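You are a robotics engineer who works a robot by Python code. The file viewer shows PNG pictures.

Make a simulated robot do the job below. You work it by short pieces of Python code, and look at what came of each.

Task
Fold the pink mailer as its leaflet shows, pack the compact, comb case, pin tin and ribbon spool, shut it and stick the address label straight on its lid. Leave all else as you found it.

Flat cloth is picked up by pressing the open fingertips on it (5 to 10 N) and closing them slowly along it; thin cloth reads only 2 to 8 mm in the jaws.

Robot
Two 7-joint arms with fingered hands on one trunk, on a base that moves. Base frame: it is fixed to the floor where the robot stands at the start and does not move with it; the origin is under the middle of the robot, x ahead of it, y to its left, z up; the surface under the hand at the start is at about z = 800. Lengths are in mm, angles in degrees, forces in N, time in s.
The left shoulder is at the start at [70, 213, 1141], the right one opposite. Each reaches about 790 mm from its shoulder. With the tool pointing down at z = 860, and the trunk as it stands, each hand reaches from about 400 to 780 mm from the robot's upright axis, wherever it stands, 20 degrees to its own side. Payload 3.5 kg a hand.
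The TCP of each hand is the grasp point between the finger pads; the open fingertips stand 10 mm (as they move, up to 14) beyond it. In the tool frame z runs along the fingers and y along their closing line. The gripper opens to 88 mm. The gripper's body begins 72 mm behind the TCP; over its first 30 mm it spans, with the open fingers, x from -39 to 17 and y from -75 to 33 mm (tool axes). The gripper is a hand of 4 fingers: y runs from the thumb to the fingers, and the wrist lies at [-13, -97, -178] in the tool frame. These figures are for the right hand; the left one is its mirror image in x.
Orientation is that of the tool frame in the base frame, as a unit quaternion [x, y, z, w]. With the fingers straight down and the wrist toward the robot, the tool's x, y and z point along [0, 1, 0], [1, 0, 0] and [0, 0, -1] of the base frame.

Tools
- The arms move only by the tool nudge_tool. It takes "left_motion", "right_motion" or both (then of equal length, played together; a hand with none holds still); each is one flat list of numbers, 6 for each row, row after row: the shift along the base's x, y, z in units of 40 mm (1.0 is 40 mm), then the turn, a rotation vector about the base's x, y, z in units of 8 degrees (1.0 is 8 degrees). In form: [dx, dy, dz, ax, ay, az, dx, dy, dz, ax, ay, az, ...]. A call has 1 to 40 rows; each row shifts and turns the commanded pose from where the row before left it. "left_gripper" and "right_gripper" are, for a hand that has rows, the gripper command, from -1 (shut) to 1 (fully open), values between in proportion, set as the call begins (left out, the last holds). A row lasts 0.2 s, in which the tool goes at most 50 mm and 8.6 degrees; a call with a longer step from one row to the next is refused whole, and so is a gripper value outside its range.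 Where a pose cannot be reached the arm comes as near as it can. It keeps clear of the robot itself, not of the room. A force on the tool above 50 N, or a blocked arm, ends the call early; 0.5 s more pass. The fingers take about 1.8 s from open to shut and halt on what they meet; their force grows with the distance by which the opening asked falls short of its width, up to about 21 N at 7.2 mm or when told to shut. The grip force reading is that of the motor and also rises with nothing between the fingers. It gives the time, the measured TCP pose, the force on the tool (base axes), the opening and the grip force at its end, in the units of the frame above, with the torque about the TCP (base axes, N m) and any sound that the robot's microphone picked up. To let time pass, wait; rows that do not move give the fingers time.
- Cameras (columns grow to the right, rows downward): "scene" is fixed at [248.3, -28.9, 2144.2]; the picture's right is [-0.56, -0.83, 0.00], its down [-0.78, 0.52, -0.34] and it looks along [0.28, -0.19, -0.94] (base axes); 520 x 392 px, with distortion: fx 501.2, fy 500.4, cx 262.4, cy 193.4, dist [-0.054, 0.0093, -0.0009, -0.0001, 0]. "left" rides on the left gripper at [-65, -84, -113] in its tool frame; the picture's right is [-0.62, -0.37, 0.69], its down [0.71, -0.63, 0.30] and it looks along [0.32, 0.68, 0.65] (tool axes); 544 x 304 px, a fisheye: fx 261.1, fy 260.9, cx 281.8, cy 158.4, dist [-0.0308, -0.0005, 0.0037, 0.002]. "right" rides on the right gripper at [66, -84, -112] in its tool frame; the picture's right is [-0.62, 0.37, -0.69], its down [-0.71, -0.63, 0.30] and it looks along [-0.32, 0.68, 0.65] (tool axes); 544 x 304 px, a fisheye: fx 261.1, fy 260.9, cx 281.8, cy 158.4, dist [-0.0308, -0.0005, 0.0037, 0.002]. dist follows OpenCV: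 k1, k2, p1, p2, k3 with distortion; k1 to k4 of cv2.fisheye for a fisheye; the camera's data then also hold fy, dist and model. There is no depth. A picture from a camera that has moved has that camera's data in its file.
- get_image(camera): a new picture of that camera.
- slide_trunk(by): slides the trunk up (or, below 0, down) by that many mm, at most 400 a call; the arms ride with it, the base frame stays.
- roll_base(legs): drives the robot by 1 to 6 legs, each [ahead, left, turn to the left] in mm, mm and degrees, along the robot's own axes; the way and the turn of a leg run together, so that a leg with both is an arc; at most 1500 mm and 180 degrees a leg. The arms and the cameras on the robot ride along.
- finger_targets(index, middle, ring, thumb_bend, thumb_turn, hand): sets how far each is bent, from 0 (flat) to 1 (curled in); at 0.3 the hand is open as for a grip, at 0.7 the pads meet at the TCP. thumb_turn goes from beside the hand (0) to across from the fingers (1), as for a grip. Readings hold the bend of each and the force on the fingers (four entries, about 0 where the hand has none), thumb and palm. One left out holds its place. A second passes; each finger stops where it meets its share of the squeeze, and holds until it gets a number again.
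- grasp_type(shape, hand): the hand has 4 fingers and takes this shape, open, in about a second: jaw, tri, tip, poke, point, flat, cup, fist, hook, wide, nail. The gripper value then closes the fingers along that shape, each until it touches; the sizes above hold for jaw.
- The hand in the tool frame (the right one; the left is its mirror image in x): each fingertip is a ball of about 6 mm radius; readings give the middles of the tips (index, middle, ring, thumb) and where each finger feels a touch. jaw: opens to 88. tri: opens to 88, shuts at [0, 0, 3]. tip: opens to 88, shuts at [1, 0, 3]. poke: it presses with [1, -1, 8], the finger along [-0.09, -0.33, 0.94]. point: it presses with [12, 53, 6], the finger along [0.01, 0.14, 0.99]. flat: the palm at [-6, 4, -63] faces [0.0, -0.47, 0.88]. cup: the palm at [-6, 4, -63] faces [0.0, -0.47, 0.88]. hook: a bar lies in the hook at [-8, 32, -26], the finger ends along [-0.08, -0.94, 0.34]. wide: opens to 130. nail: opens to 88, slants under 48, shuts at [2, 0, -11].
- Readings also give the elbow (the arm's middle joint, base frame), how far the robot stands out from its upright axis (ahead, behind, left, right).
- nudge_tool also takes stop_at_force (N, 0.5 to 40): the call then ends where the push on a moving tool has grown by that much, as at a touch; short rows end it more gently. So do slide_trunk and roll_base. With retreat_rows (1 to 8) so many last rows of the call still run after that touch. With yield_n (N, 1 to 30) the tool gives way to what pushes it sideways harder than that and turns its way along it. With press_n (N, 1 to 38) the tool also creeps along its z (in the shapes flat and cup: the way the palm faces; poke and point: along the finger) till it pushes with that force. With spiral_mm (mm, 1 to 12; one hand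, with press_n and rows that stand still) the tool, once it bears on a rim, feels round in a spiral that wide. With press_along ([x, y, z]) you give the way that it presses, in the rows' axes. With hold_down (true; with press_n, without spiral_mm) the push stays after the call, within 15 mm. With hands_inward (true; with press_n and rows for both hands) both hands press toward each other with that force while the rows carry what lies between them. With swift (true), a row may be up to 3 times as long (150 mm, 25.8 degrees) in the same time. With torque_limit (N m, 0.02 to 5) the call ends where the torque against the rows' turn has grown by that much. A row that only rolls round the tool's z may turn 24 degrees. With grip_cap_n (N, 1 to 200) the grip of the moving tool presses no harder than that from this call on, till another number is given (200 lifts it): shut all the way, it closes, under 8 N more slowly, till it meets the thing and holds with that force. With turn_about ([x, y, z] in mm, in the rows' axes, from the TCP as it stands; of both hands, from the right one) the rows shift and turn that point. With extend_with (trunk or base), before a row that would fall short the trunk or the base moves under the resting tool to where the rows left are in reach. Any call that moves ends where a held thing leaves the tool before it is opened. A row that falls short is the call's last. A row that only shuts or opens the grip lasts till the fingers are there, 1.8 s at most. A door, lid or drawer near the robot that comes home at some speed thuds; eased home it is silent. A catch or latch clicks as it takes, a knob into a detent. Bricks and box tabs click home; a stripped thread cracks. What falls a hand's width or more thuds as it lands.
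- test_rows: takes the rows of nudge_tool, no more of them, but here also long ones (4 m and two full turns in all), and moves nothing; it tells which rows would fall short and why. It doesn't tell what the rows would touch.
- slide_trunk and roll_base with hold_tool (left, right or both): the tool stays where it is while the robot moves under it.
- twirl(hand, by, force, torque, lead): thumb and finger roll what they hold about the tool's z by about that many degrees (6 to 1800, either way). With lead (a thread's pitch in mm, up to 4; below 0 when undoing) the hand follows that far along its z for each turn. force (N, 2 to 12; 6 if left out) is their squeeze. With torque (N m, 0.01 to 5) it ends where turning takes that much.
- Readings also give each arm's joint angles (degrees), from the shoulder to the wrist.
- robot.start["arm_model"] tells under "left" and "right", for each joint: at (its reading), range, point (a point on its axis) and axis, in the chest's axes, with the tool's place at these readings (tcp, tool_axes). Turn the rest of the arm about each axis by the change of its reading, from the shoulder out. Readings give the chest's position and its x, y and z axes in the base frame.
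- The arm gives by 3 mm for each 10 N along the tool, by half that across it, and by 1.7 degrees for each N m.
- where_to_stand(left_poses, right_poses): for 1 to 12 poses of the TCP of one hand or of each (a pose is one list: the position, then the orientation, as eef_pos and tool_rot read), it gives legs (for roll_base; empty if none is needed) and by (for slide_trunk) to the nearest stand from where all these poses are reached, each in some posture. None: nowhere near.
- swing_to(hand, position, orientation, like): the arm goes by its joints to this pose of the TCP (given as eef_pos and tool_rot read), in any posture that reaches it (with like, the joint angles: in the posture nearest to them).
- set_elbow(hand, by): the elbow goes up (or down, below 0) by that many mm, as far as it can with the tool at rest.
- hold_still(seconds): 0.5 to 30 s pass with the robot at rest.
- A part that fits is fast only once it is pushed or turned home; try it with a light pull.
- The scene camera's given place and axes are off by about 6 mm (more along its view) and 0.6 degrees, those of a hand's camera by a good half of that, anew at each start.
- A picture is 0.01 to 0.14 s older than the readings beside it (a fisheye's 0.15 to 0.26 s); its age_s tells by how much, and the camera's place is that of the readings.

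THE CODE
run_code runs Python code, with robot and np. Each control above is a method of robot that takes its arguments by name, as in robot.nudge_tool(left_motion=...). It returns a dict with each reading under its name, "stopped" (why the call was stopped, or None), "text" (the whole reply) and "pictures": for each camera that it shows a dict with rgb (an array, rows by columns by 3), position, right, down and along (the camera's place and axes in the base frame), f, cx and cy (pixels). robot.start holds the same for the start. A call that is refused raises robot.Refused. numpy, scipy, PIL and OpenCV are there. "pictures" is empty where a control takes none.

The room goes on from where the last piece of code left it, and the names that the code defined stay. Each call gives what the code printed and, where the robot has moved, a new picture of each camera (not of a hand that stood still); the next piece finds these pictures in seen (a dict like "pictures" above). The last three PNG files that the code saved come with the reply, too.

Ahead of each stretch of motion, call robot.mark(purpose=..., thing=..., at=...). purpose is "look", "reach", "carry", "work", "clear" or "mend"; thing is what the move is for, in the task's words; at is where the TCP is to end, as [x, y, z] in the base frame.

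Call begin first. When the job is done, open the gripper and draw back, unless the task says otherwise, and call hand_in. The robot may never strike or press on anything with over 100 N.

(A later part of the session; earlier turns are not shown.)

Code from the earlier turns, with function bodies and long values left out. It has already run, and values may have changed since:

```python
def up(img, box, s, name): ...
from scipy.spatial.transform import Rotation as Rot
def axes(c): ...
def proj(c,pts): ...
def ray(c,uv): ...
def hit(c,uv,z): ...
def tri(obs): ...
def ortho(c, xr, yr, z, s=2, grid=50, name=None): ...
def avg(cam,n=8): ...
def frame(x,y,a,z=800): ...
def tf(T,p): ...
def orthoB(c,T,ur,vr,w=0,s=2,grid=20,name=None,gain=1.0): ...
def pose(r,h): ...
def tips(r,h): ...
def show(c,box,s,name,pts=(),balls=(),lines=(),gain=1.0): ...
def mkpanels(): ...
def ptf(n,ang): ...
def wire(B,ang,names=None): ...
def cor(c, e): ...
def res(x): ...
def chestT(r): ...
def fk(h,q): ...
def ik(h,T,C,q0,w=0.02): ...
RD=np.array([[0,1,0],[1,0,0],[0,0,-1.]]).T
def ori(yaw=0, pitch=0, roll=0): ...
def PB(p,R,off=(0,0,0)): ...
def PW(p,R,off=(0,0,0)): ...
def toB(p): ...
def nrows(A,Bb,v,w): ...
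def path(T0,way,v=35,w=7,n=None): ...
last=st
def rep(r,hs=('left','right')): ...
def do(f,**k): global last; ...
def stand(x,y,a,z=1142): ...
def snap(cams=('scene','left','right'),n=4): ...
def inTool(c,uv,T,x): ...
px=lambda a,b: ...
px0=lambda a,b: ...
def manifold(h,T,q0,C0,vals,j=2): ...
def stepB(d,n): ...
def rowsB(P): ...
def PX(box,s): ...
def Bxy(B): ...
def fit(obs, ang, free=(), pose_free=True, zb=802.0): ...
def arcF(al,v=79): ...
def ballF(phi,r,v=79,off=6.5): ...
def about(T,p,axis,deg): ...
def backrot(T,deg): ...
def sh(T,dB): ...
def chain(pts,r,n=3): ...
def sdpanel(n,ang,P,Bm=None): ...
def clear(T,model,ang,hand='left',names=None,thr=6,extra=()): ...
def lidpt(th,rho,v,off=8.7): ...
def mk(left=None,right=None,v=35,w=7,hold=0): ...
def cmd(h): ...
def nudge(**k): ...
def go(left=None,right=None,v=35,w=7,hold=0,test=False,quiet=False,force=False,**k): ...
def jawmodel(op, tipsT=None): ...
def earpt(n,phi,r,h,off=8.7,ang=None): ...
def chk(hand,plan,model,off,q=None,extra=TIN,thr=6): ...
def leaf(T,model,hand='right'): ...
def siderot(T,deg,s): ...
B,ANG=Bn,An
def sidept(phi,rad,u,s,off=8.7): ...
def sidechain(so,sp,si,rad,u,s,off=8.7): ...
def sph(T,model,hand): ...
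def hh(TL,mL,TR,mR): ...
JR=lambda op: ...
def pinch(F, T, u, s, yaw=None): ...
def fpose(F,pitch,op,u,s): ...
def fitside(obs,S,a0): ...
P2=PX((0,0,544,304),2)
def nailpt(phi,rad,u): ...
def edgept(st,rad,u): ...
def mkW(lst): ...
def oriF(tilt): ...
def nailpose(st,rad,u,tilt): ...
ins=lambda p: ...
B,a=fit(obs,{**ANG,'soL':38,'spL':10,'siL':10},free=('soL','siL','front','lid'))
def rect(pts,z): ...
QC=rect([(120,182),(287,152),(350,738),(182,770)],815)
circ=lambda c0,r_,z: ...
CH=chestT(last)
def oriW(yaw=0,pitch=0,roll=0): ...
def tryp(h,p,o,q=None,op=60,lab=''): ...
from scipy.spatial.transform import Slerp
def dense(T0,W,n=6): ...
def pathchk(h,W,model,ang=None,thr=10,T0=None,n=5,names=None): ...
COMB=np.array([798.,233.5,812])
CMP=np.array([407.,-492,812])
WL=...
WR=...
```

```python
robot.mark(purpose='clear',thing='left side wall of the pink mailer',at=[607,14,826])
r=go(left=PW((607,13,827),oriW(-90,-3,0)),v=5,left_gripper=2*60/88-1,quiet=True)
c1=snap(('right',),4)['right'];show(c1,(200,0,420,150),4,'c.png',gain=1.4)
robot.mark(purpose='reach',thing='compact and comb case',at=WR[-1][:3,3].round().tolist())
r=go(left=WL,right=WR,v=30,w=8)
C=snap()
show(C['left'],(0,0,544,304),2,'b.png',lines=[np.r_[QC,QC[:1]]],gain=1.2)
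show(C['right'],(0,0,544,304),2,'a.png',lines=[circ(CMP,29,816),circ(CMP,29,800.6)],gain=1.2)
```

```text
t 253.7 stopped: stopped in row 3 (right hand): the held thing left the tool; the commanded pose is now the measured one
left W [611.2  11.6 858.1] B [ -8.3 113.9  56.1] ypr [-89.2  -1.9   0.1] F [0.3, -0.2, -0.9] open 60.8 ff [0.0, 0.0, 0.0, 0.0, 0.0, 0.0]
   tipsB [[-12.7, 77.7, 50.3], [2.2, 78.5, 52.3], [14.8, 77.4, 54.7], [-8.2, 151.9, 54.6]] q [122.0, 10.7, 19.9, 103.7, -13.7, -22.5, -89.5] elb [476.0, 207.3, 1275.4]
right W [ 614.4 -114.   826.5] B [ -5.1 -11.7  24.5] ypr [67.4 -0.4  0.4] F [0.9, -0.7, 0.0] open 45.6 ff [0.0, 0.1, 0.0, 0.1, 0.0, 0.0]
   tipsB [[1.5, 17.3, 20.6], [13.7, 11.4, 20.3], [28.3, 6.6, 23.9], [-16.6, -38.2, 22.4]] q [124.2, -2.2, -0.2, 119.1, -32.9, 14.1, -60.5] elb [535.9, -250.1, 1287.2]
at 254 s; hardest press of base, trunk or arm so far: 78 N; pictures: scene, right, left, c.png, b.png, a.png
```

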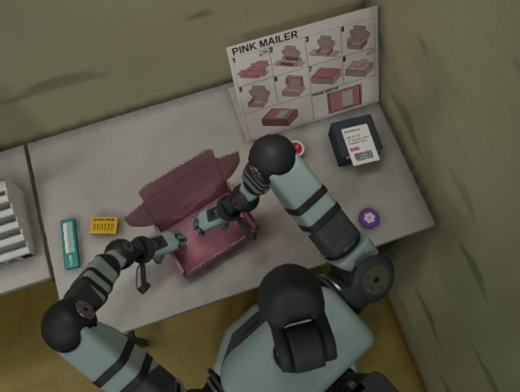

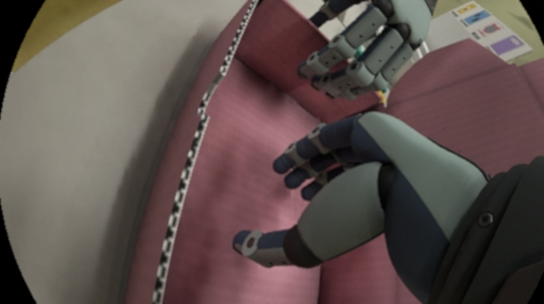

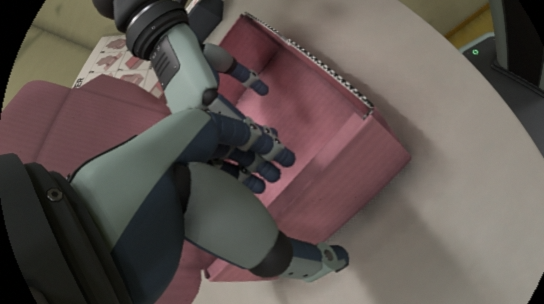

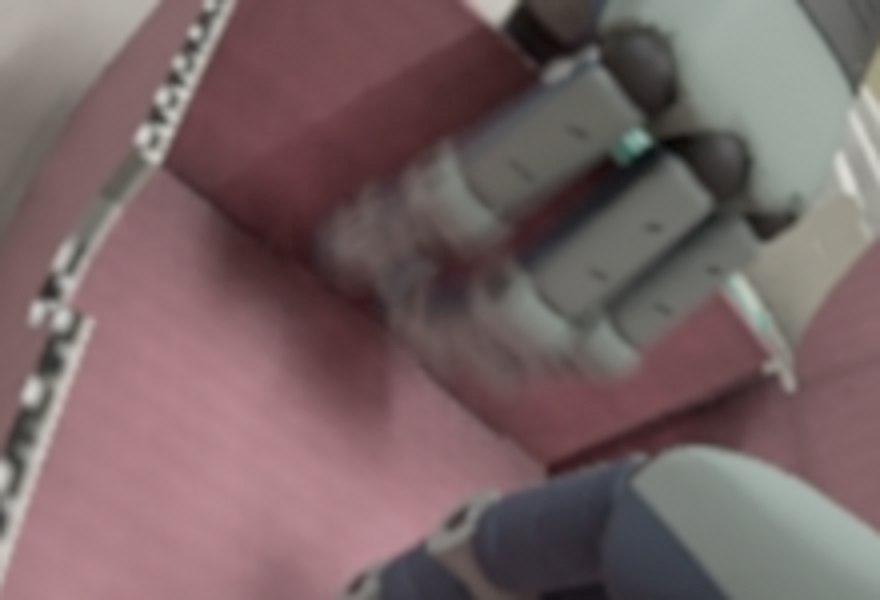

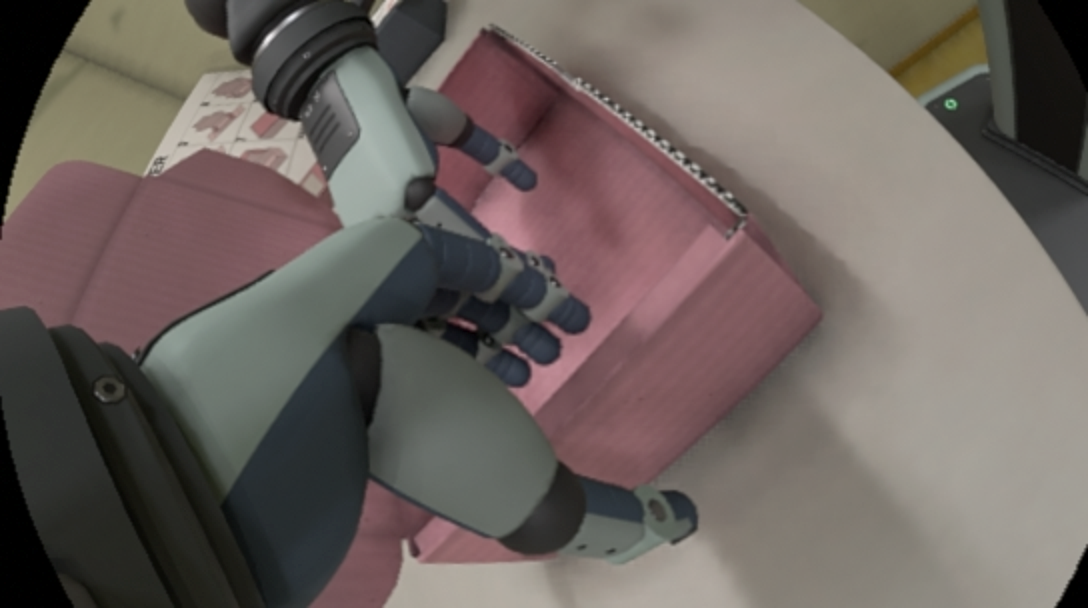

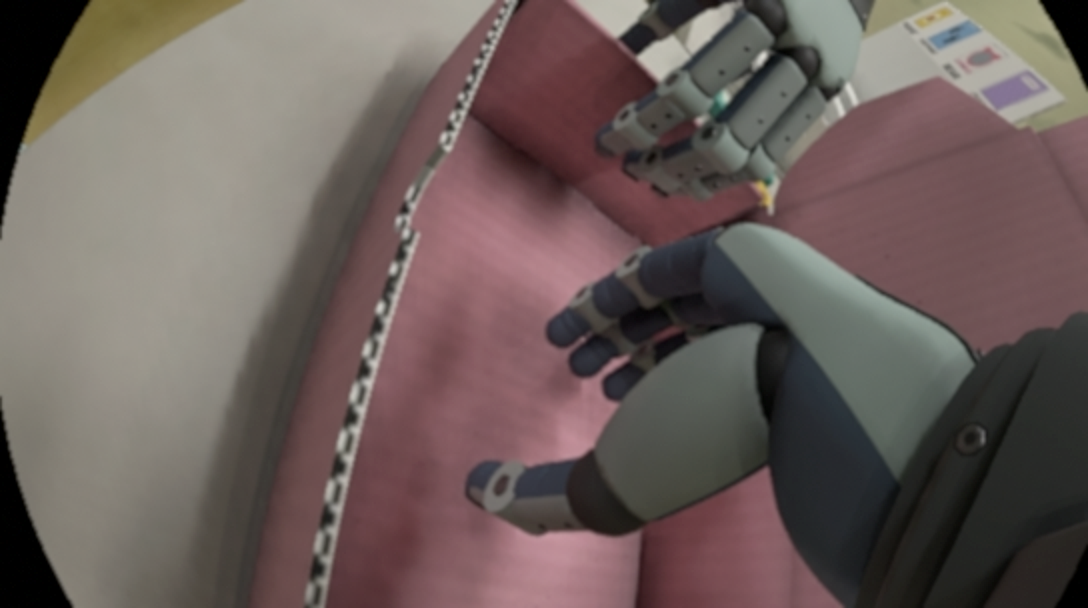

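```python
r=go(left=WL[1:],right=WR[1:],v=32,w=8,right_gripper=2*82/88-1)
C=snap()
show(C['left'],(0,0,544,304),2,'b.png',lines=[np.r_[QC,QC[:1]]],gain=1.2)
show(C['right'],(0,0,544,304),2,'a.png',lines=[circ(CMP,29,816),circ(CMP,29,800.6)],gain=1.2)
show(C['scene'],(110,130,290,300),5,'c.png',lines=wire(B,ANG))
```

```text
t 259.4 stopped: None
left W [795.8 233.5 865.1] B [176.4 335.8  63.1] ypr [68.5  0.4 -5.8] F [0.1, 0.7, -0.6] open 60.8 ff [0.0, 0.0, 0.0, 0.0, 0.0, 0.0]
   tipsB [[194.7, 367.7, 59.3], [180.4, 372.6, 59.8], [169.0, 378.4, 60.9], [162.2, 300.7, 60.0]] q [105.6, 2.3, 28.2, 58.1, 57.4, -8.2, 31.9] elb [513.0, 165.1, 1197.9]
right W [ 403.5 -493.   855.7] B [-216.1 -390.6   53.7] ypr [26.3  0.1 -0.4] F [0.4, 0.1, 0.7] open 81.2 ff [0.0, 0.1, 0.1, 0.0, 0.0, 0.0]
   tipsB [[-176.5, -366.0, 49.5], [-169.5, -378.3, 49.9], [-163.7, -390.5, 53.8], [-259.6, -412.6, 52.0]] q [149.9, 51.5, -91.6, 134.4, -66.1, -9.3, -111.2] elb [390.9, -532.6, 1285.4]
at 259 s; hardest press of base, trunk or arm so far: 78 N; pictures: scene, right, left, b.png, a.png, c.png
```

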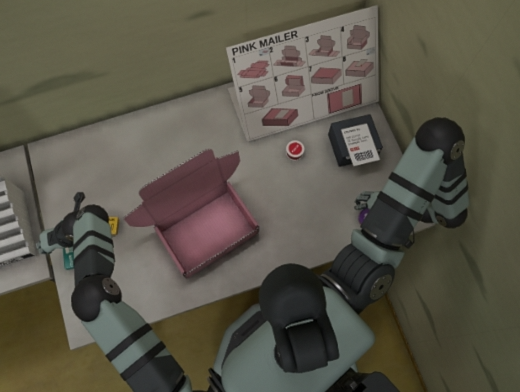

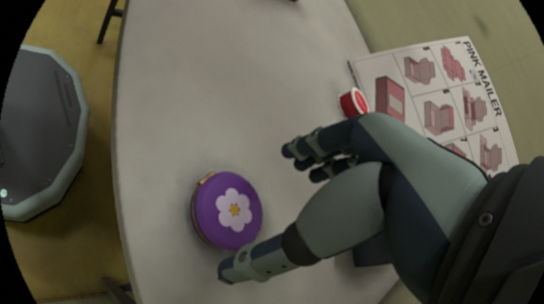

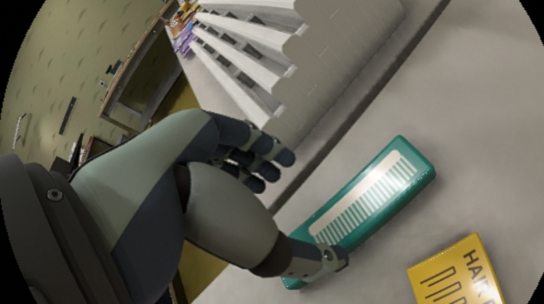

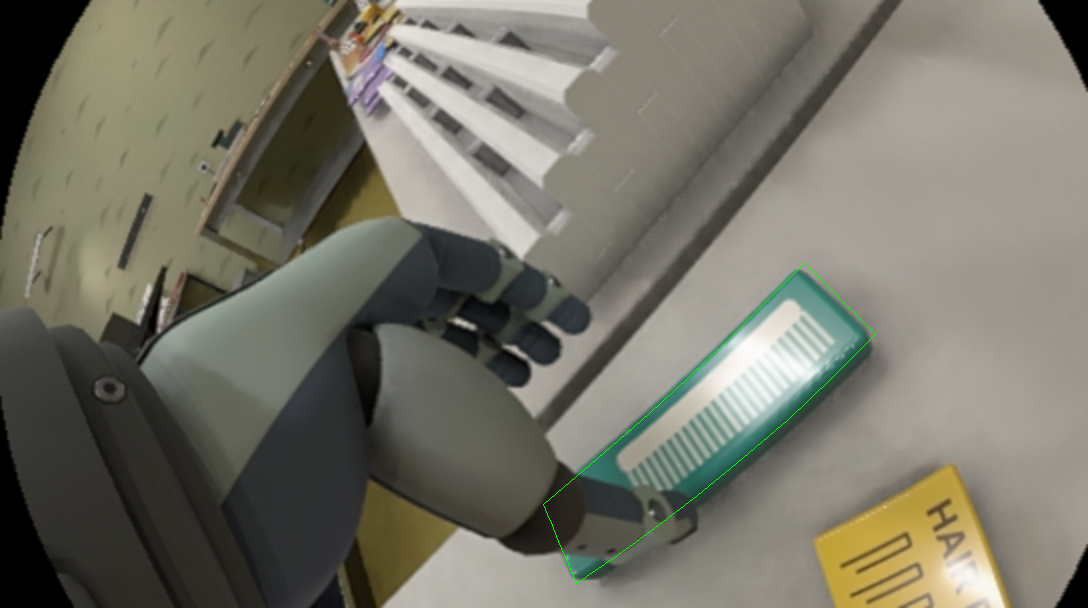

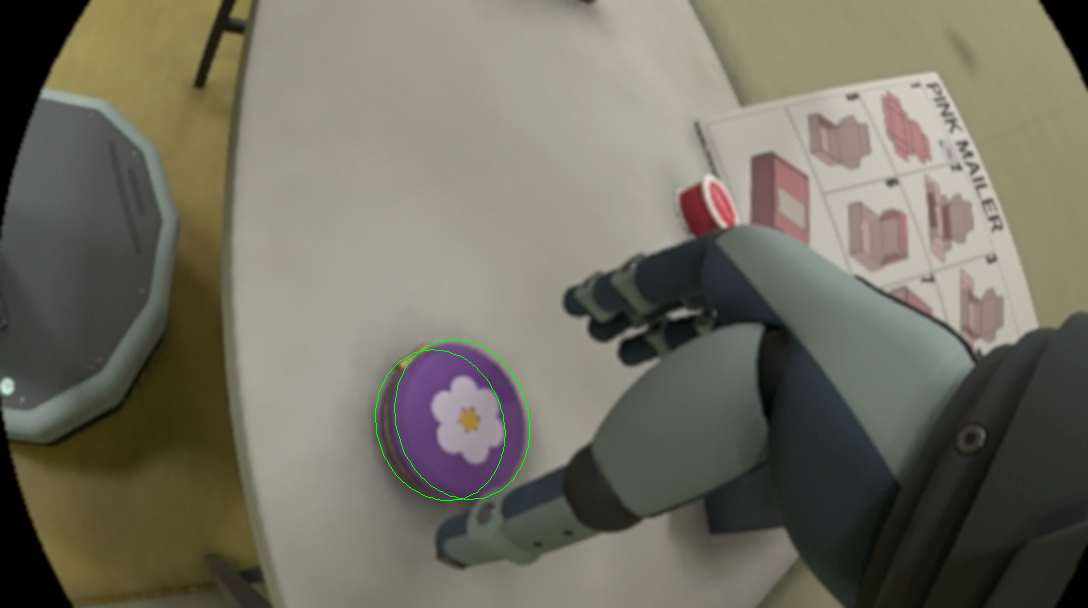

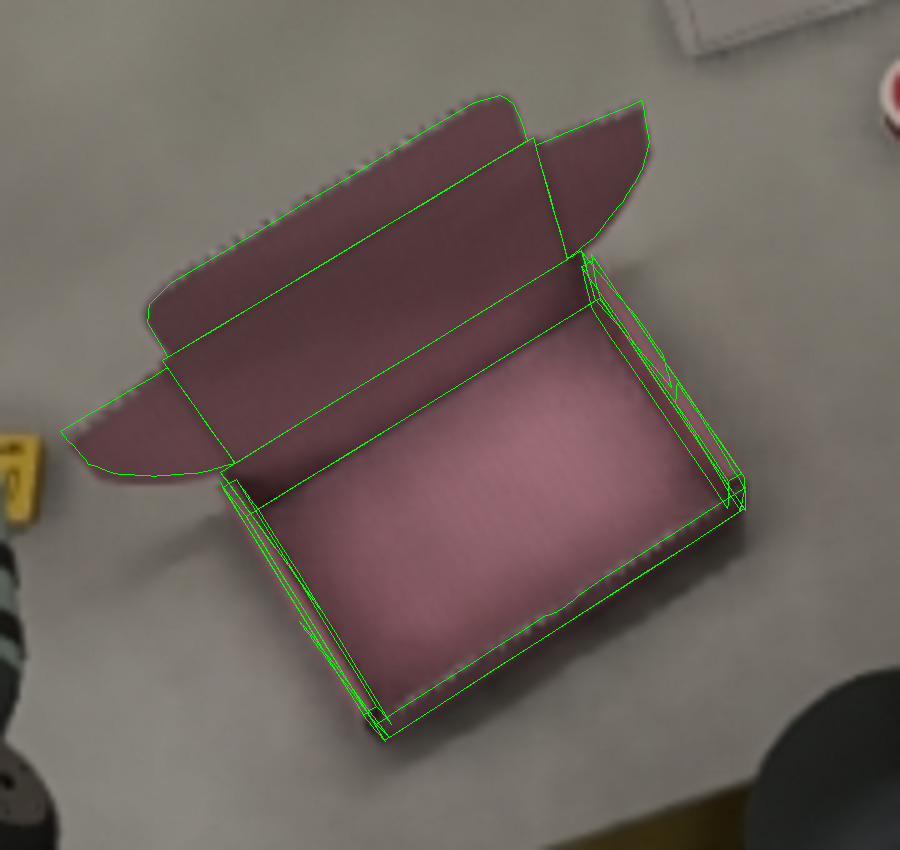

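```python
OR_=oriW(26,0,0);OL_=oriW(68.5,0,-6)
TR=PW((407,-492,812),OR_,(-2,0,0));TL=PW((799.5,232.5,812.5),OL_)
robot.mark(purpose='reach',thing='compact and comb case',at=TR[:3,3].round().tolist())
r=go(left=TL,right=TR,v=14,stop_at_force=8,right_gripper=2*76/88-1,left_gripper=2*54/88-1)
r=nudge(left_motion=[0]*6,right_motion=[0]*6,left_gripper=-1,right_gripper=-1,grip_cap_n=10);rep(r)
```

```text
t 261.9 stopped: None
left W [800.3 234.5 813.1] B [180.9 336.8  11.1] ypr [68.6 -0.2 -6. ] F [-0.7, -0.2, 0.2] open 54.6 ff [0.0, 0.0, 0.1, 0.0, 0.0, 0.0]
   tipsB [[197.1, 365.4, 7.3], [185.1, 370.6, 6.8], [172.0, 376.5, 8.9], [169.2, 306.0, 8.7]] q [97.4, 0.7, 26.4, 50.7, 53.8, -7.6, 32.4] elb [516.9, 158.2, 1160.1]
right W [ 408.3 -491.6  811.6] B [-211.3 -389.2    9.6] ypr [25.8  0.  -0.3] F [-0.4, -0.6, -0.4] open 79.6 ff [0.0, 0.0, 0.0, 0.0, 0.0, 0.0]
   tipsB [[-177.4, -367.4, 4.4], [-168.2, -377.8, 5.8], [-162.4, -390.9, 10.2], [-250.8, -408.4, 6.3]] q [149.0, 59.7, -84.4, 129.8, -61.4, -3.4, -112.1] elb [383.8, -553.1, 1251.8]
t 263.6 stopped: None
left W [800.2 234.5 813. ] B [180.8 336.8  11. ] ypr [68.6 -0.2 -6. ] F [0.2, 0.1, 0.6] open 35.2 ff [5.7, 2.7, 1.6, 0.0, 10.2, 0.0]
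   tipsB [[193.3, 355.0, 8.5], [180.2, 360.3, 6.7], [168.1, 365.4, 8.1], [172.7, 313.1, 9.5]] q [97.4, 0.7, 26.4, 50.8, 53.8, -7.6, 32.4] elb [516.9, 158.2, 1160.1]
right W [ 409.2 -491.6  812.3] B [-210.4 -389.2   10.3] ypr [25.8  0.1 -0.2] F [-0.2, 0.2, 0.3] open 56.7 ff [0.0, 0.1, 0.4, 0.0, 0.3, 0.0]
   tipsB [[-184.2, -370.8, 7.5], [-178.9, -384.2, 7.5], [-182.6, -402.1, 10.0], [-246.9, -406.9, 7.6]] q [149.0, 59.6, -84.2, 130.0, -61.3, -3.3, -112.0] elb [383.8, -553.1, 1251.8]
  > left_mean force: [0.11, 0.07, 0.08]
  > left_touch: [[-5.7, 18.7, 3.3], [8.8, 18.2, 2.3], [23.0, 17.7, -0.2], [-0.6, -20.5, 2.5]]
  > right_mean force: [0.14, -0.23, 0.03]
  > right_touch: [-, -, [-20.9, 14.9, 1.4], -]
at 264 s; hardest press of base, trunk or arm so far: 78 N; pictures: scene, right, left
```

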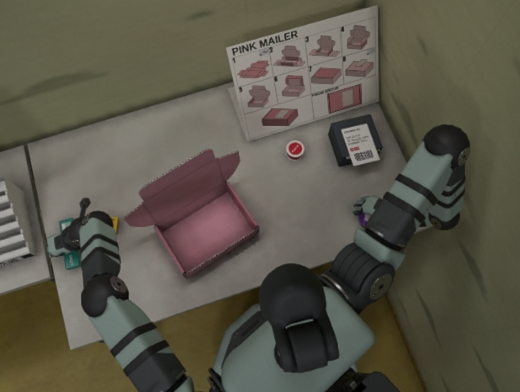

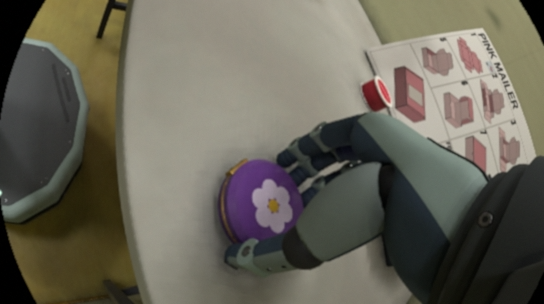

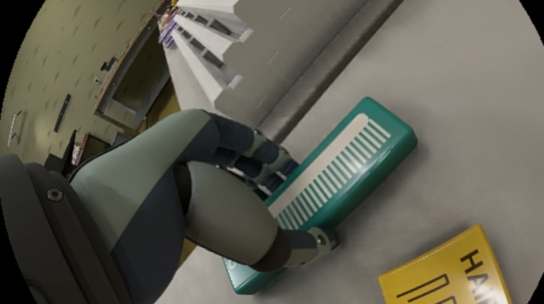

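```python
r=do(robot.hold_still,seconds=0.5);rep(r,('right',));print(r['right_grip_force'],r['right_fingertips'])
Pc=PB((20,-57,12),ori(20,0,4),(-2,0,0))
def up(T,dz): T=T.copy();T[2,3]+=dz;return T
WR=[up(pose(last,'right'),35),PW((535,-430,885),oriW(32,0,0)),PW((610,-290,905),oriW(26,0,2)),up(sh(Pc,(-5,-10,0)),88),up(Pc,55),up(Pc,8)]
pathchk('right',WR,jawmodel(60),thr=5,n=3)
go(right=WR,v=30,test=True)
```

```text
t 264.2 stopped: None
right W [ 409.2 -491.6  812.4] B [-210.4 -389.2   10.4] ypr [25.8  0.1 -0.2] F [0.7, -0.2, -0.5] open 53.9 ff [1.1, 0.0, 0.0, 0.0, 1.1, 0.1]
   tipsB [[-188.1, -372.9, 7.3], [-178.9, -384.2, 7.6], [-182.6, -402.1, 10.1], [-247.4, -407.0, 8.8]] q [149.0, 59.6, -84.2, 130.0, -61.3, -3.3, -112.0] elb [383.8, -553.1, 1251.8]
  > left_mean force: [0.16, -0.23, 0.03]
  > left_touch: [[-4.8, 19.3, 2.5], [9.5, 18.2, 3.2], [23.3, 18.1, -0.4], [-0.5, -21.2, 1.1]]
  > right_mean force: [-0.12, 0.4, -0.1]
  > right_touch: [[4.1, 22.1, 3.4], -, -, [-0.3, -34.8, 2.3]]
6.4 [[5.0, 27.2, 3.1], [-9.2, 30.5, 2.9], [-23.7, 19.4, 0.4], [0.1, -41.1, 1.5]]
right 0.6666666666666666 [ 409. -492.  847.] [ 150.   53.  -88.  133.  -64.   -7. -110.] 0.0 elb [ 393. -534. 1279.] []
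right 1.6666666666666667 [ 535. -430.  885.] [146.  32. -59. 134. -52.  -0. -86.] 0.0 elb [ 449. -451. 1333.] []
right 2.6666666666666665 [ 610. -290.  905.] [141.   6. -30. 138. -42.  20. -48.] 0.0 elb [ 487. -312. 1357.] []
right 3.6666666666666665 [ 634. -167.  902.] [142. -20.  -9. 133. -28.  27.  -3.] 0.0 elb [ 459. -174. 1348.] []
right 4.666666666666667 [ 639. -157.  869.] [135. -20.  -7. 129. -23.  31.  -1.] 0.0 elb [ 481. -170. 1323.] []
right 5.666666666666667 [ 639. -157.  822.] [125. -20.  -7. 125. -21.  37.  -0.] 0.0 elb [ 510. -167. 1283.] []
19 every row is in reach
at 264 s; hardest press of base, trunk or arm so far: 78 N; pictures: scene
```

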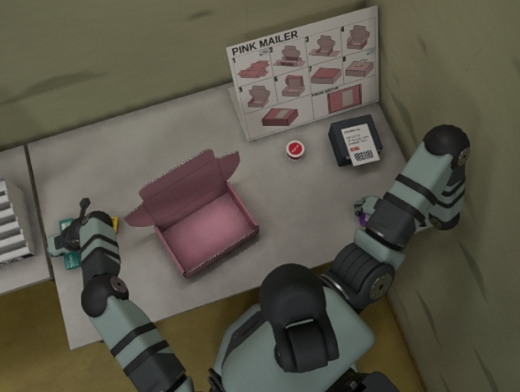

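```python
r=nudge(right_motion=[0]*18,right_gripper=-1,grip_cap_n=12);rep(r,('right',));print(r['right_grip_force'],r['right_fingertips'])
C=snap(('right',))
show(C['right'],(190,110,370,290),5,'a.png',lines=[circ(CMP,29,816),circ(CMP,29,800.6)],gain=1.3)
```

```text
t 264.9 stopped: None
right W [ 409.2 -491.6  812.4] B [-210.4 -389.2   10.4] ypr [25.8  0.1 -0.2] F [0.4, -0.8, 0.4] open 52.0 ff [8.2, 2.7, 0.2, 0.0, 11.1, 0.1]
   tipsB [[-187.8, -372.7, 7.8], [-181.6, -386.0, 7.3], [-181.4, -400.6, 10.4], [-242.9, -404.6, 6.7]] q [149.0, 59.6, -84.2, 130.0, -61.2, -3.3, -112.0] elb [383.8, -553.1, 1251.8]
  > left_mean force: [0.0, -0.2, -0.01]
  > left_touch: [[-5.9, 19.1, 3.3], [8.2, 17.0, 3.4], [23.5, 18.3, 0.9], [-0.3, -21.1, 2.3]]
  > right_mean force: [-0.13, -0.1, 0.41]
  > right_touch: [[3.9, 24.8, 3.3], [-7.1, 24.2, 3.5], [-21.2, 17.1, 0.7], [-0.2, -32.6, 3.5]]
12.3 [[5.1, 27.5, 2.6], [-9.6, 27.3, 3.2], [-22.9, 21.1, 0.1], [0.3, -36.0, 3.6]]
at 265 s; hardest press of base, trunk or arm so far: 78 N; pictures: scene, a.png
```

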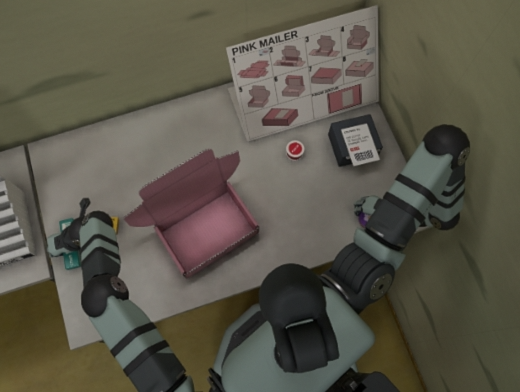

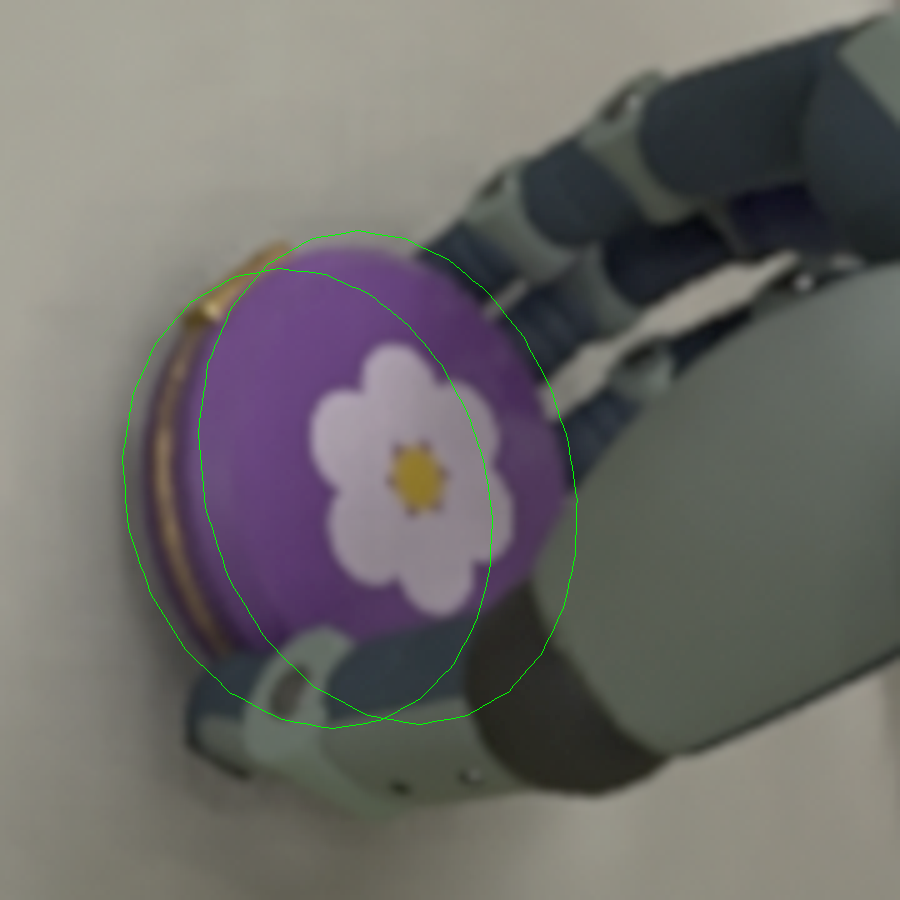

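```python
Pc=PB((19,-57,12.8),ori(27,0,0),(-2,-4.3,0))
WR=[up(pose(last,'right'),35),PW((535,-430,885),oriW(32,0,0)),PW((610,-290,905),oriW(30,0,0)),up(sh(Pc,(-4,-12,0)),86),up(Pc,55),up(Pc,7)]
TLg=pose(last,'left')
WL=[up(TLg,40),PW((760,232,885),oriW(52,0,-6)),PW((680,200,900),oriW(25,0,-6)),PW((615,150,905),oriW(8,0,-6))]
print(clear(Pc,jawmodel(64),ANG,'right',thr=6))
pathchk('left',WL,jawmodel(38),thr=15,n=3)
robot.mark(purpose='carry',thing='compact',at=Pc[:3,3].round().tolist())
r=go(left=WL,right=WR,v=28)
C=snap(('right','scene'))
show(C['right'],(0,0,544,304),2,'a.png',lines=wire(B,ANG),gain=1.2)
```

```text
['index/base:3i', 'index/table:5', 'middle/base:3i', 'middle/table:5', 'ring/base:6i', 'ring/back:2i', 'thumb/base:3i', 'thumb/table:6']
left 0.6666666666666666 [800. 234. 853.] [103.   1.  27.  54.  56. -10.  31.] 0.0 elb [ 516.  159. 1185.] []
left 1.6666666666666667 [760. 232. 885.] [118.  12.  28.  84.  47.   4.  25.] 0.0 elb [ 484.  213. 1257.] []
left 2.6666666666666665 [680. 200. 900.] [131.  25.  24. 114.  33.  19.   4.] 0.0 elb [ 428.  271. 1304.] []
left 3.6666666666666665 [615. 150. 905.] [137.  30.  23. 130.  26.  26.  -9.] 0.0 elb [ 401.  290. 1317.] []
t 269.9 stopped: None
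left W [613.5 149.5 902.9] B [ -6.  251.8 100.9] ypr [ 8.  -0.1 -6. ] F [-0.2, -0.2, -1.4] open 34.6 ff [5.3, 3.1, 1.6, 0.1, 9.7, 0.0]
   tipsB [[17.4, 251.4, 98.7], [15.8, 262.9, 97.1], [12.3, 277.2, 97.8], [-30.2, 248.6, 98.5]] q [136.9, 30.7, 23.8, 130.6, 27.4, 26.0, -8.7] elb [399.1, 291.7, 1315.5]
right W [ 638.8 -153.9  821.6] B [ 19.3 -51.6  19.6] ypr [27.2  0.1  0.3] F [-0.8, 0.2, -0.1] open 51.1 ff [8.2, 2.9, 0.1, 0.0, 10.6, 0.0]
   tipsB [[41.4, -34.4, 17.1], [48.5, -47.1, 14.2], [48.5, -62.3, 19.4], [-12.9, -67.7, 16.0]] q [126.1, -8.3, 2.1, 125.3, -12.1, 35.9, -14.3] elb [525.9, -218.8, 1292.9]
  > left_touch: [[-4.8, 19.5, 2.6], [8.8, 17.8, 2.9], [23.2, 17.8, -0.1], [-0.2, -21.6, 2.3]]
  > right_touch: [[3.8, 24.7, 3.3], [-6.7, 24.8, 3.4], -, [-0.3, -32.1, 2.7]]
at 270 s; hardest press of base, trunk or arm so far: 78 N; pictures: scene, right, left, a.png
```

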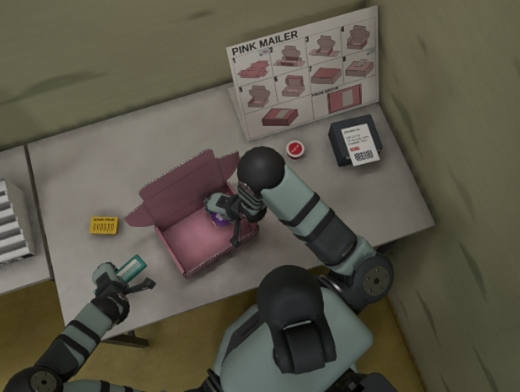

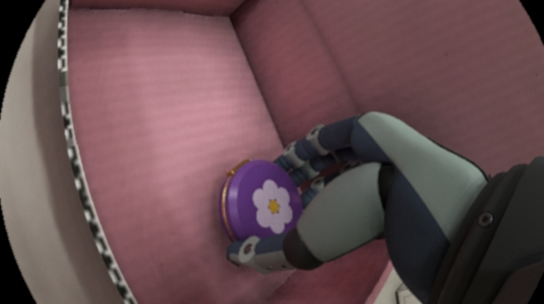

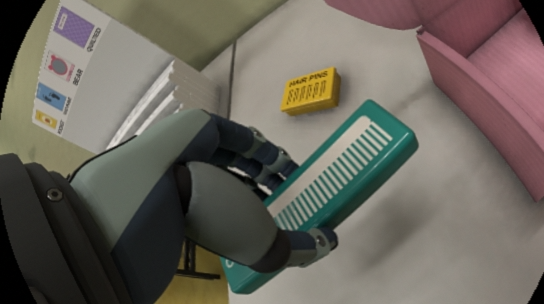

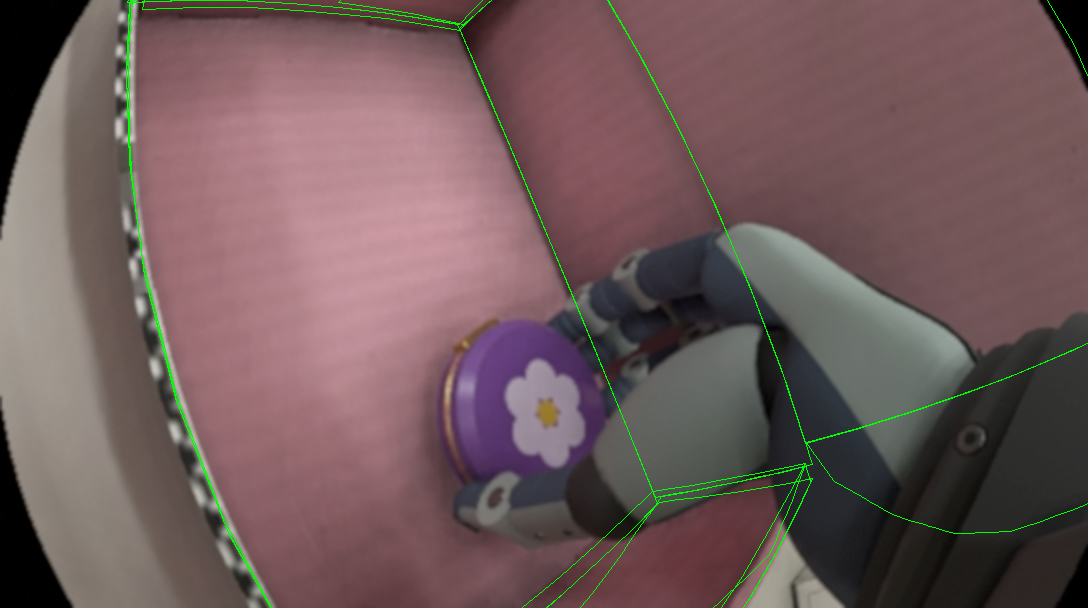

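```python
r=nudge(right_motion=stepB((0,0,-9),3),stop_at_force=2.5);rep(r,('right',))
robot.mark(purpose='clear',thing='compact',at=up(pose(last,'right'),85)[:3,3].round().tolist())
r=nudge(right_motion=[0]*12,right_gripper=2*68/88-1);rep(r,('right',))
SPL=np.array([687,-438,817.])
TRr=pose(last,'right')
WR=[up(TRr,40),up(sh(TRr,(-6,-6,0)),88),PW((650,-300,900),oriW(25,0,0)),PW(SPL+[0,0,48],oriW(22,0,0))]
Pk=PB((-36,8,13.9),ori(-1,-3,-6))
WL=[up(sh(Pk,(8,140,0)),90),up(sh(Pk,(4,30,0)),88),up(sh(Pk,(2,0,0)),66),up(Pk,9)]
pathchk('right',WR,jawmodel(68),thr=3,n=3);pathchk('left',WL,jawmodel(40),thr=5,n=3);print(clear(Pk,jawmodel(48),ANG,'left',thr=6))
go(left=WL,test=True);go(right=WR,test=True)
```

```text
t 271.2 stopped: stopped in row 3 (right hand): the force on the tool changed by as much as was asked; the commanded pose now lies on the row's line, as far along as the tool got
right W [ 639.3 -153.1  816. ] B [ 19.8 -50.8  14. ] ypr [27.2  0.1  0.3] F [-0.1, 0.1, 0.1] open 50.4 ff [8.3, 2.8, 0.1, 0.0, 10.5, 0.1]
   tipsB [[41.9, -33.6, 11.5], [48.8, -46.0, 10.6], [49.0, -61.5, 13.8], [-13.7, -66.6, 11.3]] q [124.7, -8.3, 2.0, 124.4, -12.1, 36.4, -14.4] elb [528.2, -216.3, 1286.1]
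  > left_touch: [[-6.3, 18.9, 3.0], [9.0, 18.9, 2.9], [23.5, 18.0, 0.1], [-0.4, -21.4, 1.7]]
  > right_touch: [[4.1, 24.2, 3.1], [-7.6, 23.5, 2.6], -, [1.1, -33.2, 2.6]]
t 272.7 stopped: None
right W [ 639.6 -155.7  814.7] B [ 20.1 -53.4  12.7] ypr [27.2  0.1  0.3] F [0.0, 0.3, -0.5] open 68.1 ff [0.0, 0.0, 0.3, 0.1, 0.0, 0.0]
   tipsB [[53.4, -30.4, 10.4], [59.9, -43.2, 9.7], [67.1, -54.7, 13.1], [-16.6, -72.6, 9.9]] q [124.5, -8.2, 1.8, 124.5, -12.3, 36.6, -14.7] elb [527.6, -219.4, 1285.2]
  > left_mean force: [0.12, -0.13, -0.4]
  > left_touch: [[-5.9, 18.8, 3.4], [8.8, 18.7, 3.8], [22.9, 18.2, -0.1], [-0.3, -21.5, 2.3]]
  > right_mean force: [0.1, -0.1, 0.21]
right 0.6666666666666666 [ 640. -156.  855.] [133.  -8.   2. 128. -13.  31. -15.] 0.0 elb [ 507. -222. 1321.] []
right 1.6666666666666667 [ 634. -162.  903.] [143.  -6.   2. 132. -14.  25. -15.] 0.0 elb [ 472. -232. 1362.] []
right 2.6666666666666665 [ 650. -300.  900.] [143.  16. -20. 130. -25.  17. -44.] 0.0 elb [ 480. -355. 1354.] []
right 3.6666666666666665 [ 687. -438.  865.] [136.  33. -32. 108. -33.   2. -53.] 0.0 elb [ 486. -438. 1301.] []
left 0.6666666666666666 [591.  46. 906.] [135.  14.  36. 132.  32.  23.   5.] 0.0 elb [ 437.  214. 1330.] []
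left 1.6666666666666667 [587. -64. 904.] [133.  -7.  49. 123.  40.  18.  25.] 0.0 elb [ 455.  105. 1327.] []
left 2.6666666666666665 [586. -94. 882.] [129. -13.  50. 119.  42.  18.  29.] 0.0 elb [ 463.   72. 1307.] []
left 3.6666666666666665 [584. -94. 825.] [120. -18.  44. 115.  40.  26.  29.] 0.0 elb [ 484.   54. 1262.] []
['index/base:3i', 'index/table:5', 'middle/base:1i', 'middle/table:4', 'ring/base:3i', 'ring/table:5', 'thumb/base:6i', 'thumb/front:2i']
9 every row is in reach
11 every row is in reach
at 273 s; hardest press of base, trunk or arm so far: 78 N; pictures: scene, right
```

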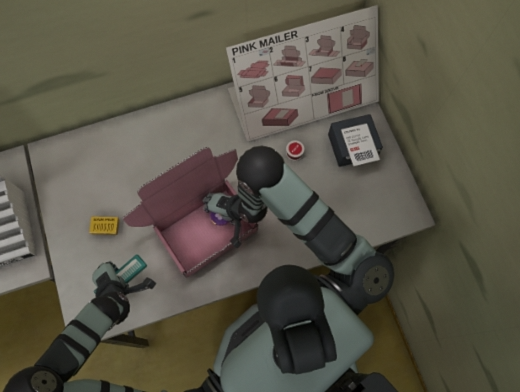

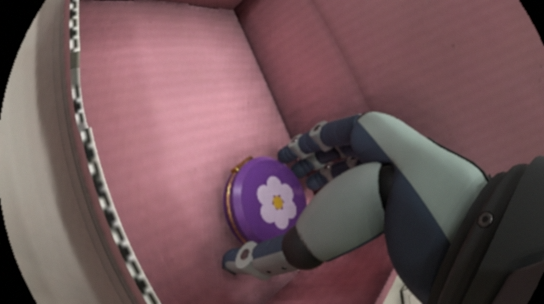

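```python
TRr=pose(last,'right')
WR=[up(sh(TRr,(-2,-1,0)),30),up(sh(TRr,(-8,-6,0)),88),PW((650,-300,900),oriW(25,0,0)),PW(SPL+[0,0,48],oriW(22,0,0))]
robot.mark(purpose='reach',thing='ribbon spool',at=WR[-1][:3,3].round().tolist())
r=go(right=WR,left=[up(sh(Pk,(15,170,0)),89),up(sh(Pk,(6,70,0)),89)],v=28)
C=snap()
show(C['right'],(0,0,544,304),2,'a.png',lines=[circ(SPL,26,828),circ(SPL,26,800.6)],gain=1.2)
show(C['left'],(0,0,544,304),2,'b.png',lines=wire(B,ANG),gain=1.2)
show(C['scene'],(110,130,290,300),5,'c.png',lines=wire(B,ANG))
```

```text
t 276.6 stopped: None
left W [591.4 -26.6 905.9] B [-28.1  75.7 103.9] ypr [-1.2 -3.3 -6.1] F [-0.4, 0.7, -1.2] open 33.7 ff [6.1, 3.3, 1.0, 0.0, 10.2, 0.0]
   tipsB [[-6.0, 69.6, 99.4], [-5.1, 83.2, 98.8], [-4.4, 98.6, 100.4], [-53.7, 74.7, 102.0]] q [134.1, 0.6, 44.1, 128.0, 36.2, 20.6, 19.4] elb [451.0, 137.6, 1332.6]
right W [ 686.  -438.4  868. ] B [  66.4 -336.1   66. ] ypr [21.9 -0.2  0.1] F [-0.4, -0.8, -0.1] open 68.0 ff [0.0, 0.0, 0.0, 0.1, 0.1, 0.0]
   tipsB [[101.7, -316.3, 63.5], [107.0, -329.6, 62.8], [113.1, -341.8, 66.3], [28.1, -351.9, 63.5]] q [137.8, 32.3, -31.6, 109.6, -31.5, 2.3, -53.2] elb [479.9, -441.6, 1308.6]
  > left_touch: [[-5.4, 19.2, 3.0], [8.6, 18.7, 2.9], [23.2, 18.1, -0.2], [-1.2, -20.4, 3.0]]
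at 277 s; hardest press of base, trunk or arm so far: 78 N; pictures: scene, right, left, a.png, b.png, c.png
```

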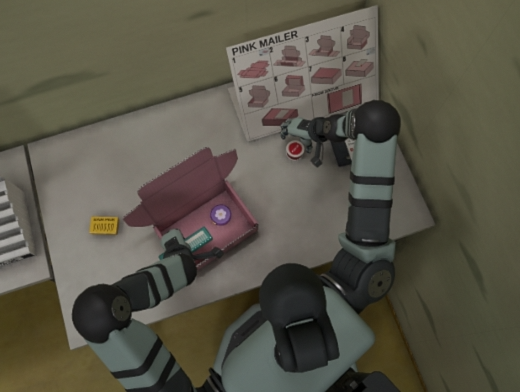

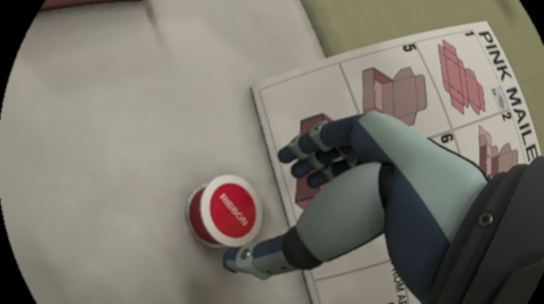

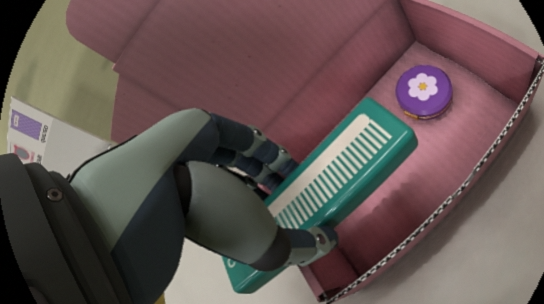

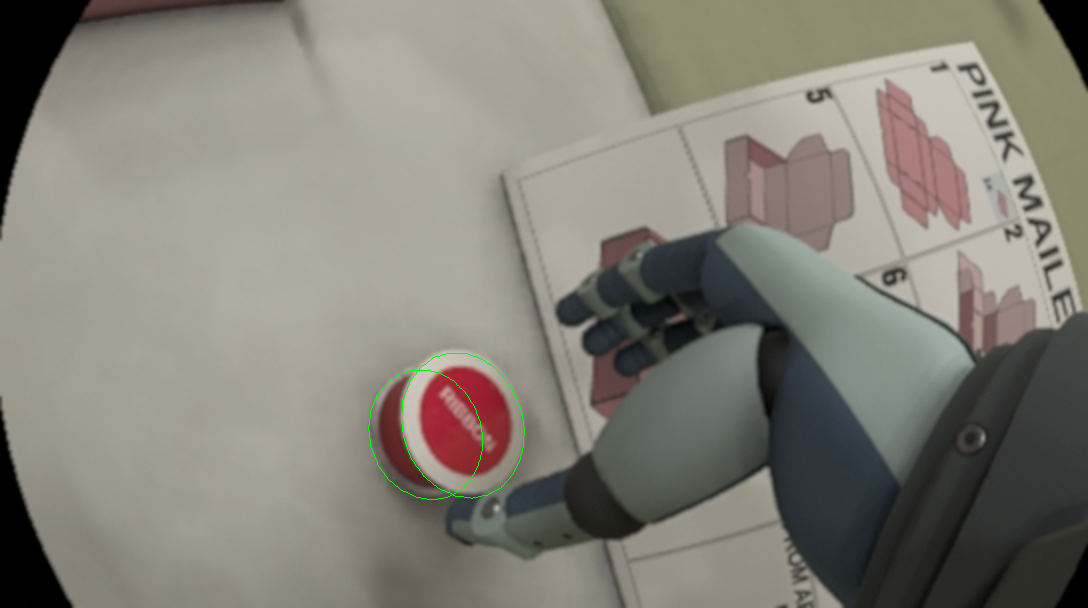

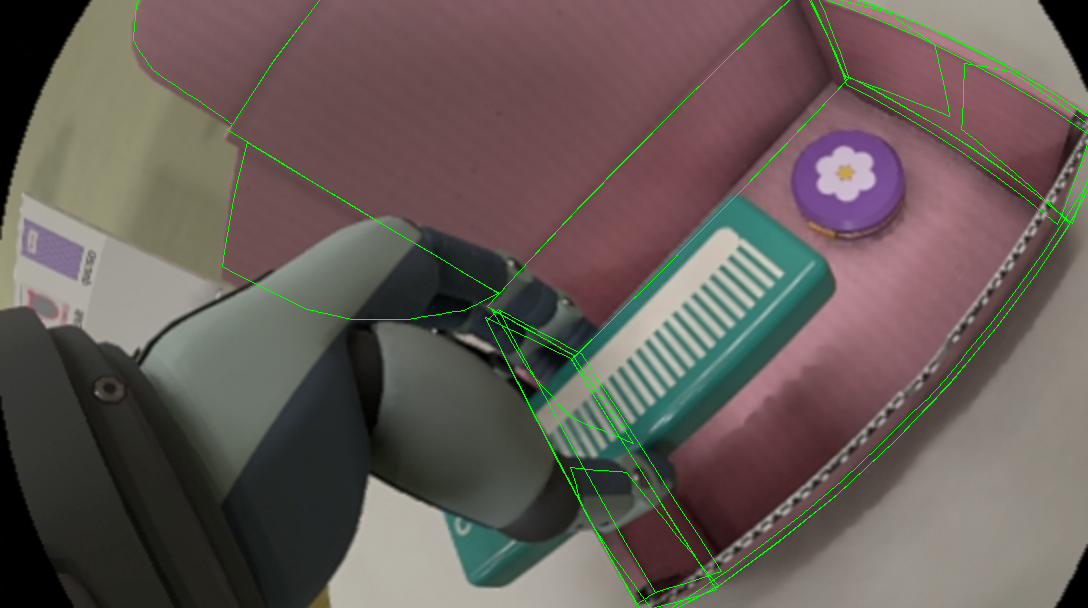

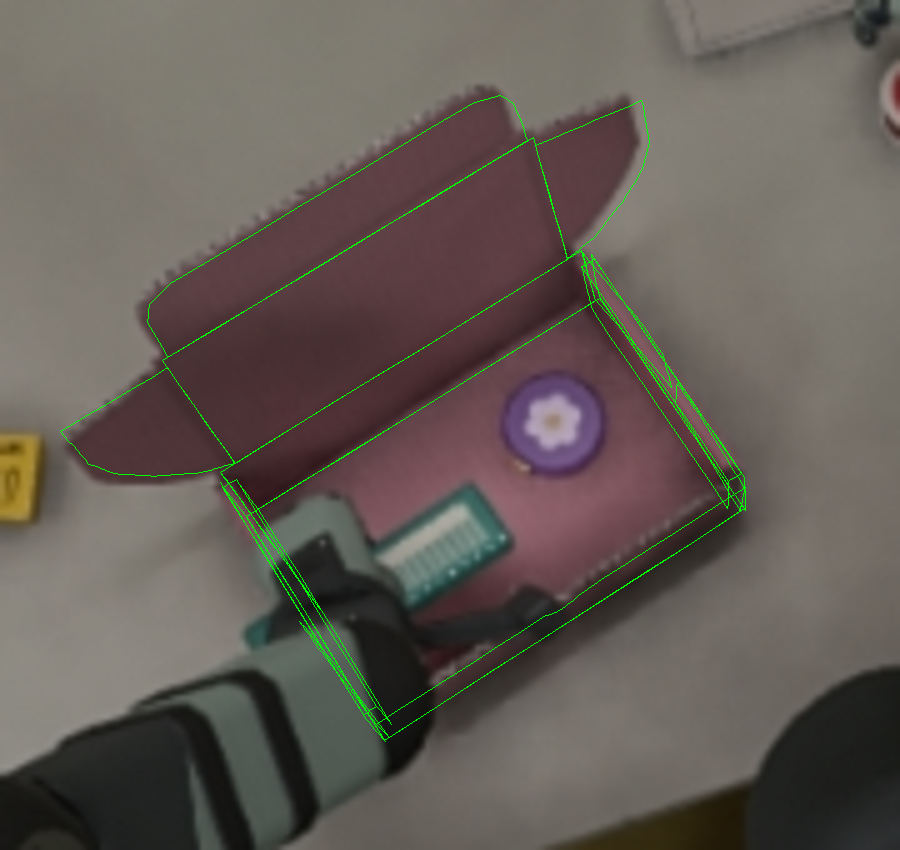

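```python
cl,cr,cs=C['left'],C['right'],C['scene'];Ps=PX((110,130,290,300),5)
obs=[(cl,P2(832,84),'base',(75,-108)),(cl,P2(648,598),'front',(-144.5,114)),(cl,P2(1086,116),'front',(-144.5,-114)),(cl,P2(230,131),'lid',(289,105)),(cl,P2(760,168),'base',((75,-100),(75,100))),
(cs,Ps(628,97),'dfR',(262,-166)),(cs,Ps(62,437),'dfL',(262,166)),(cs,Ps(585,303),'base',(75,-108)),(cl,P2(850,447),'front',((-144.5,100),(-144.5,20)))]
B,a=fit(obs,ANG,free=('front','lid'))
show(cl,(0,0,544,304),2,'b.png',lines=wire(B,a),gain=1.2)
print('compact',toB(hit(cl,P2(845,173),819)).round(1),toB(hit(cs,Ps(553,420),819)).round(1))
ANG.update(front=a['front'],lid=a['lid'])
Pk=PB((-35,8,13.9),ori(-1,-3,-6));print(clear(Pk,jawmodel(48),ANG,'left',thr=6))
```

```text
pose [ 620.7 -102.9    1.3] {'front': 91.1, 'lid': -1.1} res [ 1.4  0.4  1.4  1.5  1.8  0.3 -1.1  0.7 -0.8  0.5 -1.3 -1.  -0.8 -0.8
 -0.2  3.2]
compact [ 21.6 -53.5  17. ] [ 20.2 -53.5  17. ]
['index/base:3i', 'index/table:5', 'middle/base:1i', 'middle/table:4', 'ring/base:3i', 'ring/table:5', 'thumb/base:6i', 'thumb/front:-2i']
at 277 s; hardest press of base, trunk or arm so far: 78 N; pictures: b.png
```

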